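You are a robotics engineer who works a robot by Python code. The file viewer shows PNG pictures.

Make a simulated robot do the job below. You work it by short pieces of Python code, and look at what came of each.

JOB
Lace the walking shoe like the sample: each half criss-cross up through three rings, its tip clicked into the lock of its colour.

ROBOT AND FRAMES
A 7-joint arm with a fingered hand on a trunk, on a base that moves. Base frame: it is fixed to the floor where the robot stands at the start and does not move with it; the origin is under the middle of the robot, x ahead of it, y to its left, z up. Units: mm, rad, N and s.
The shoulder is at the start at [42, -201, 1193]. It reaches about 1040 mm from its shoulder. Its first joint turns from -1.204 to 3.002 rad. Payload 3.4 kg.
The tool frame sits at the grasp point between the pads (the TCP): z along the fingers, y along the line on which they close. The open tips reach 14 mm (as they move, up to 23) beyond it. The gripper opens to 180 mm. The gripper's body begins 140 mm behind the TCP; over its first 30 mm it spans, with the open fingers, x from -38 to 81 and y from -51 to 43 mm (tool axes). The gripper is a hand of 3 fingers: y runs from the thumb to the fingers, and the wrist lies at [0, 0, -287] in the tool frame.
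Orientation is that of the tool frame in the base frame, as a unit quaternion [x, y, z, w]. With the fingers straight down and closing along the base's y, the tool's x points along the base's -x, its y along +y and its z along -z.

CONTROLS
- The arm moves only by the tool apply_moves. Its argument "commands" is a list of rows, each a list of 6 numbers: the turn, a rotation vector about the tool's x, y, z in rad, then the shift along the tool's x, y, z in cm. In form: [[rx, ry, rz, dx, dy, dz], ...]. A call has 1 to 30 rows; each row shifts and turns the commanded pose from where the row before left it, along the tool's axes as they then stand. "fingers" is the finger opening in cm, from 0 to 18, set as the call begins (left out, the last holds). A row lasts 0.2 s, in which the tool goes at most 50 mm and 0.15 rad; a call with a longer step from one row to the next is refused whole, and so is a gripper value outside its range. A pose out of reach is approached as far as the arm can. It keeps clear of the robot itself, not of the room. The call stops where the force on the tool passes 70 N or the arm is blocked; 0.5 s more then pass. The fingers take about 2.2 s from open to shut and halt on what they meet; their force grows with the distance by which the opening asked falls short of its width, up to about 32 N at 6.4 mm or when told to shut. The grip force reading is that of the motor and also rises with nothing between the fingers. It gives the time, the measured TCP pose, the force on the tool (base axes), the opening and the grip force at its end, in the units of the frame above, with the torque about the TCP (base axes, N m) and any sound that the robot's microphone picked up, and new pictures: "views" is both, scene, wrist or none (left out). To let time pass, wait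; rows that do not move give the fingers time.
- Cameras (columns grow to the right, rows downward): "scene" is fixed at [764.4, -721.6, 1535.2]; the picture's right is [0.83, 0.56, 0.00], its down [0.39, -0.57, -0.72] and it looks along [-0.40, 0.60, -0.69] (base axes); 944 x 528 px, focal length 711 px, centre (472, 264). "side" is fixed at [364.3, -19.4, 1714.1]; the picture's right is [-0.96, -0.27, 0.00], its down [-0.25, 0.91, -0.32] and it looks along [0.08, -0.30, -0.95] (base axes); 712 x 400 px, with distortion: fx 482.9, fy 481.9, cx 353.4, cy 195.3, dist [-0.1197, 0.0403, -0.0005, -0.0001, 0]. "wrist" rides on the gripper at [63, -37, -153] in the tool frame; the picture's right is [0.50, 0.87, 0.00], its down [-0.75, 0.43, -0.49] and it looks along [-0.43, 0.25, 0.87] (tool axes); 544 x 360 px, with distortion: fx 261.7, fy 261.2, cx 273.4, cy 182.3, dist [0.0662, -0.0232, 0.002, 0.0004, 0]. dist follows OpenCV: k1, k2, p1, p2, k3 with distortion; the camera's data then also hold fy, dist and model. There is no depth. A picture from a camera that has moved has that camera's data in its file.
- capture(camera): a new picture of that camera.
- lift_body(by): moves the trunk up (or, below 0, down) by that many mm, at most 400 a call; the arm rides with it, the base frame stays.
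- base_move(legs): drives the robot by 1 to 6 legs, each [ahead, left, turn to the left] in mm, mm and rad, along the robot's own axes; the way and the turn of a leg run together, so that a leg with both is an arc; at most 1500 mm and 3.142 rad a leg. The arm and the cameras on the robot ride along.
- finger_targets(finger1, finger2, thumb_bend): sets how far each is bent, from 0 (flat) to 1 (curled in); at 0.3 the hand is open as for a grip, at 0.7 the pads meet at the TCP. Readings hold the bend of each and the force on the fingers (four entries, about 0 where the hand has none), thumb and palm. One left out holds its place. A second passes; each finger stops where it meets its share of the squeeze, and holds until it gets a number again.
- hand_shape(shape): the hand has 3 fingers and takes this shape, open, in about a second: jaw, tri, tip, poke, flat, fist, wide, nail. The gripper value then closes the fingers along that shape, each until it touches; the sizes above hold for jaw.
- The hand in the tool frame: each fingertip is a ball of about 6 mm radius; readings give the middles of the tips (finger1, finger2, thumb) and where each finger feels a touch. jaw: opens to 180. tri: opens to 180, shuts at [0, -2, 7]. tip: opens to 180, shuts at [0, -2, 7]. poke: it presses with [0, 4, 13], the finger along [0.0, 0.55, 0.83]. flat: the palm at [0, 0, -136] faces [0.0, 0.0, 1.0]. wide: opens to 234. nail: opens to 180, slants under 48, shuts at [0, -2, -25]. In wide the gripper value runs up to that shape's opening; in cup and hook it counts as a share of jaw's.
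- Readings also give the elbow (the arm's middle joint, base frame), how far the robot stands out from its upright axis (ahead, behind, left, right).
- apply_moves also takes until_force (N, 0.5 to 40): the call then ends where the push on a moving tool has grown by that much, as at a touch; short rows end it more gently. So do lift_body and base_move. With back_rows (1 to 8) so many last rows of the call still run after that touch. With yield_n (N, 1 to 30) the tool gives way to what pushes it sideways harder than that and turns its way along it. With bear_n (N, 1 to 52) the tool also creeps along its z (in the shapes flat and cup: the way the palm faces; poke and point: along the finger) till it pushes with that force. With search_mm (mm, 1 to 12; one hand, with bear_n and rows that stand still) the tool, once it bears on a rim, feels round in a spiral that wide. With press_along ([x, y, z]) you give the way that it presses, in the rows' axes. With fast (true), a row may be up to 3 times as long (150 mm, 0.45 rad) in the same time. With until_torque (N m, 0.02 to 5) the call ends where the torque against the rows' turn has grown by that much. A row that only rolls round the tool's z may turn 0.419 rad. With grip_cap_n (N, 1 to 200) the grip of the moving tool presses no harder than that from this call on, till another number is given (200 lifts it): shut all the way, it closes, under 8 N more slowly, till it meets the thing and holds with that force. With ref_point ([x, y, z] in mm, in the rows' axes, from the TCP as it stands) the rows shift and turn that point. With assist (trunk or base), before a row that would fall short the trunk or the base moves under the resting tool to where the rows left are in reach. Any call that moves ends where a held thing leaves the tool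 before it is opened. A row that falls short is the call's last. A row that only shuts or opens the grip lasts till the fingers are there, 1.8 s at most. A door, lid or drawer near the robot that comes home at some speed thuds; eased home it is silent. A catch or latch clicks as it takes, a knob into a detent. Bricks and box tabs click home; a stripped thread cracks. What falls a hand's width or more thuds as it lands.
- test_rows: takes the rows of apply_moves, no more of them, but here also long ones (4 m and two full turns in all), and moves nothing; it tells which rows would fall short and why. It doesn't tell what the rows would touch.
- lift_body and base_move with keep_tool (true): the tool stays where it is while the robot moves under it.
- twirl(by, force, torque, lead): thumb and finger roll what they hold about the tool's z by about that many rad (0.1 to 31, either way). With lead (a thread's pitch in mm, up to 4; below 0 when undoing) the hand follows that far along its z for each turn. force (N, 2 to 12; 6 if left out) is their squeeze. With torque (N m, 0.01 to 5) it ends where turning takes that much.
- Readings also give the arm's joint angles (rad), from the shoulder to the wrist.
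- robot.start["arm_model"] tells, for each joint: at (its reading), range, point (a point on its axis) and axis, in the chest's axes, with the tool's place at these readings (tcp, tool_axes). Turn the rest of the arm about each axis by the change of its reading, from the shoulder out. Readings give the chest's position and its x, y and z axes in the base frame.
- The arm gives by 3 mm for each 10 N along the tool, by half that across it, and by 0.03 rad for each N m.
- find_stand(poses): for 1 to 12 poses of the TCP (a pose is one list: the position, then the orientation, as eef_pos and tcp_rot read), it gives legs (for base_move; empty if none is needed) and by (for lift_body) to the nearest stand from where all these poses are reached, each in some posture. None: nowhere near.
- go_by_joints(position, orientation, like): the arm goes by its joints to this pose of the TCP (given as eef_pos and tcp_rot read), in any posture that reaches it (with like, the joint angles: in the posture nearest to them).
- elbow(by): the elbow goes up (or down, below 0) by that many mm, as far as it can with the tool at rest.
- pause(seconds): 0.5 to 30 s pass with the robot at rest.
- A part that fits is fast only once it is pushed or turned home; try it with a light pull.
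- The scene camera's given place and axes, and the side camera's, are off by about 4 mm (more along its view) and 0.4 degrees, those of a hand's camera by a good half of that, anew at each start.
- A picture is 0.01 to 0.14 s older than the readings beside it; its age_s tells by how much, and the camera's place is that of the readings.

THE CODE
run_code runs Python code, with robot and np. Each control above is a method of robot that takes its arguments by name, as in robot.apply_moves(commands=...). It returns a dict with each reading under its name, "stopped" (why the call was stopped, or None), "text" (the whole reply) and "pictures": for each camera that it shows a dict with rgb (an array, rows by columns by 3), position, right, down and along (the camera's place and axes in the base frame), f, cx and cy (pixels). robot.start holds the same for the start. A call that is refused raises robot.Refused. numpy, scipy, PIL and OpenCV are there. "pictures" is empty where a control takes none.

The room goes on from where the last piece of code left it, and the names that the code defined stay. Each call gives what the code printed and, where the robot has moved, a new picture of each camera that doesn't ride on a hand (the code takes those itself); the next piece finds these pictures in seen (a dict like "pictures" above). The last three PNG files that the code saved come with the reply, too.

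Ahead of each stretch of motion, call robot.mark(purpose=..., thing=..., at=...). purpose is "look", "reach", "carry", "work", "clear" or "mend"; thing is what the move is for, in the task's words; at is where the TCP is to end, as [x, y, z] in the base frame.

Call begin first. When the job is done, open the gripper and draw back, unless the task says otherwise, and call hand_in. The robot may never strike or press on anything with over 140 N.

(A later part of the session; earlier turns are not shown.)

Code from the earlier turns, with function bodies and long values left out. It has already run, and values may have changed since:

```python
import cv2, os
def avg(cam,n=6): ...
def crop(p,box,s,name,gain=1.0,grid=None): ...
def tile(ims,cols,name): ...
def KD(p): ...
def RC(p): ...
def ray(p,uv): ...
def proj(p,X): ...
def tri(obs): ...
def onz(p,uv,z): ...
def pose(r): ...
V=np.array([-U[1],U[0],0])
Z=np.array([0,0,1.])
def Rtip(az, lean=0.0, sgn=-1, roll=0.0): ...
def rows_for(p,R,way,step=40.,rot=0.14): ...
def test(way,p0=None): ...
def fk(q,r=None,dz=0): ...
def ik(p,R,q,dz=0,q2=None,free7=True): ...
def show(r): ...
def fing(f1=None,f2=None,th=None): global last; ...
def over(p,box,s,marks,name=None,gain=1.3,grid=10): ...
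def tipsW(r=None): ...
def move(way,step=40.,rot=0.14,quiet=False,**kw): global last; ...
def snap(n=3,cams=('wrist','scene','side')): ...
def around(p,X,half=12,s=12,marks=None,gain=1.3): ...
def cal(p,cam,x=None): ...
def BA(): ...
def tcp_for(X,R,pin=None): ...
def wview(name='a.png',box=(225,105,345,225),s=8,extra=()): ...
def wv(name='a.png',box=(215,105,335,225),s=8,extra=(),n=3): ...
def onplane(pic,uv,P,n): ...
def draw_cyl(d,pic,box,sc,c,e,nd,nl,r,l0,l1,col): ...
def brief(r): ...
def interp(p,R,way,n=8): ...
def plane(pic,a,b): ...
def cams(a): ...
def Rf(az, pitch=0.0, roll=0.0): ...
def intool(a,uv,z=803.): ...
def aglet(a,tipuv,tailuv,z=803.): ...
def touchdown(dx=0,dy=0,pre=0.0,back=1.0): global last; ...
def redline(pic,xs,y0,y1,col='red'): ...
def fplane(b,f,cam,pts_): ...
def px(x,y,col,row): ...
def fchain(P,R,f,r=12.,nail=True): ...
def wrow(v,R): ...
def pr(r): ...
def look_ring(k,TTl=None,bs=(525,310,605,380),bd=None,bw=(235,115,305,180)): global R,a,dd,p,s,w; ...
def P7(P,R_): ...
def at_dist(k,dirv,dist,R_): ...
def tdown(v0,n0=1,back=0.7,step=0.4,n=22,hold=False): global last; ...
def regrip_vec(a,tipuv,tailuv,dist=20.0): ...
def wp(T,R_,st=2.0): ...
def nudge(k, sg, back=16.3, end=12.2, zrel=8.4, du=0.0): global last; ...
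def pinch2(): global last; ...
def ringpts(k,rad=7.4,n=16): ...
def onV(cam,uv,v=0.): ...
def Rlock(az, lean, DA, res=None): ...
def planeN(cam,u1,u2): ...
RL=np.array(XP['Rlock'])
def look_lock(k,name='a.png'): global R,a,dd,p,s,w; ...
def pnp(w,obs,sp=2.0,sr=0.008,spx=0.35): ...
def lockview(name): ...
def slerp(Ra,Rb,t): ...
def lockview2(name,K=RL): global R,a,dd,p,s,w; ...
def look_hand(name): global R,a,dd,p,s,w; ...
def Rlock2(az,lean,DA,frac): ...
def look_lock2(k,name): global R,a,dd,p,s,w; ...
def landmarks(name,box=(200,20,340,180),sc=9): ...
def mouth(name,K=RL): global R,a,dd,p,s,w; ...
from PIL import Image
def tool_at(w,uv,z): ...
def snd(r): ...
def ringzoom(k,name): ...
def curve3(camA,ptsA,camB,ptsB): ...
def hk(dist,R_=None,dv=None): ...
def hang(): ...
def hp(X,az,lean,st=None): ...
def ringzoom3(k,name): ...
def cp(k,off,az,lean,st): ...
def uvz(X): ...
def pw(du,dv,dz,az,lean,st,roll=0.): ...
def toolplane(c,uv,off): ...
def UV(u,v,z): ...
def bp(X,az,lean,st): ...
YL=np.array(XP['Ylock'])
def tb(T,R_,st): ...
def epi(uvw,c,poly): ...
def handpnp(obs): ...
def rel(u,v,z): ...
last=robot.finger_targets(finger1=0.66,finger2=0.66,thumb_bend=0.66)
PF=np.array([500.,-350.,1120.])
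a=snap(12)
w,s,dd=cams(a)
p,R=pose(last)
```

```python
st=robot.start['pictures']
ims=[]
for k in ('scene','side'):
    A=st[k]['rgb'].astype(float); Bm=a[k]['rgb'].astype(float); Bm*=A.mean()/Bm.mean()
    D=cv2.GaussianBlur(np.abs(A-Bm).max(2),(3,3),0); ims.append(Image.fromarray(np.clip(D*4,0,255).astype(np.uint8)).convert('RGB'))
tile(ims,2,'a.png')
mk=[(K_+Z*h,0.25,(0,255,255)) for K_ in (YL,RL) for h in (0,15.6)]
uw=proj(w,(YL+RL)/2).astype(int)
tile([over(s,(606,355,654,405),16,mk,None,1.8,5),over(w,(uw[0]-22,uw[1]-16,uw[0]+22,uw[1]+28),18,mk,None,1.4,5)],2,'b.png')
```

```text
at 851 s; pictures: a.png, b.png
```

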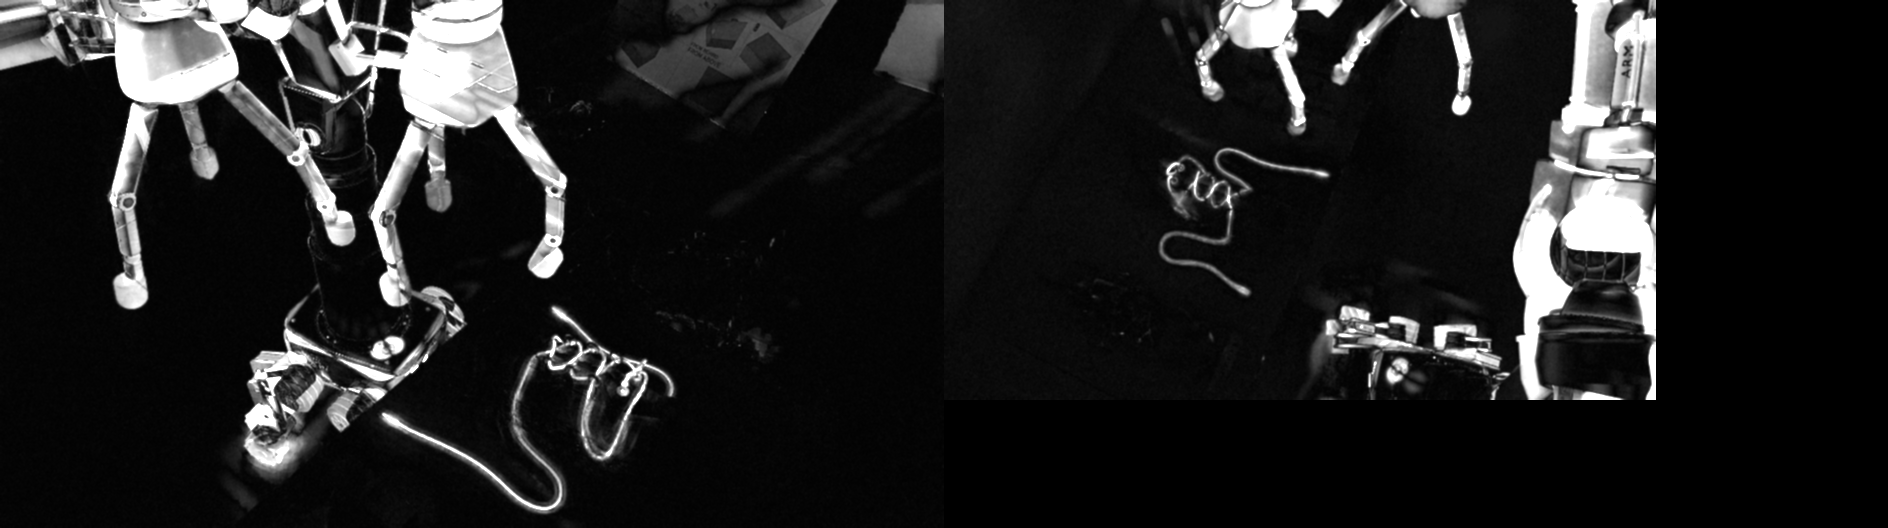

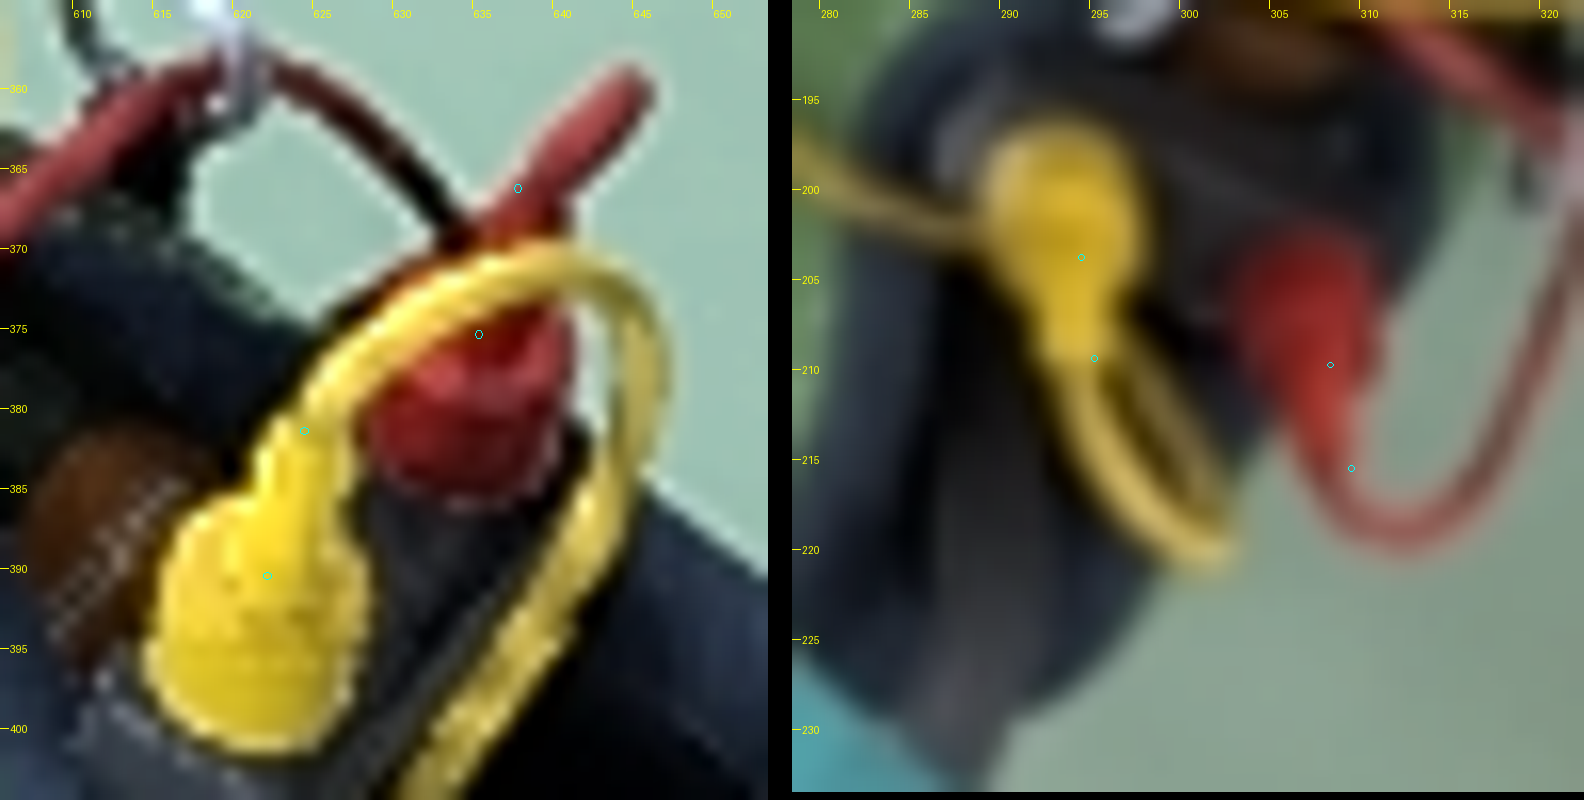

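Request:
hand_in()

```text
Handed in.
```

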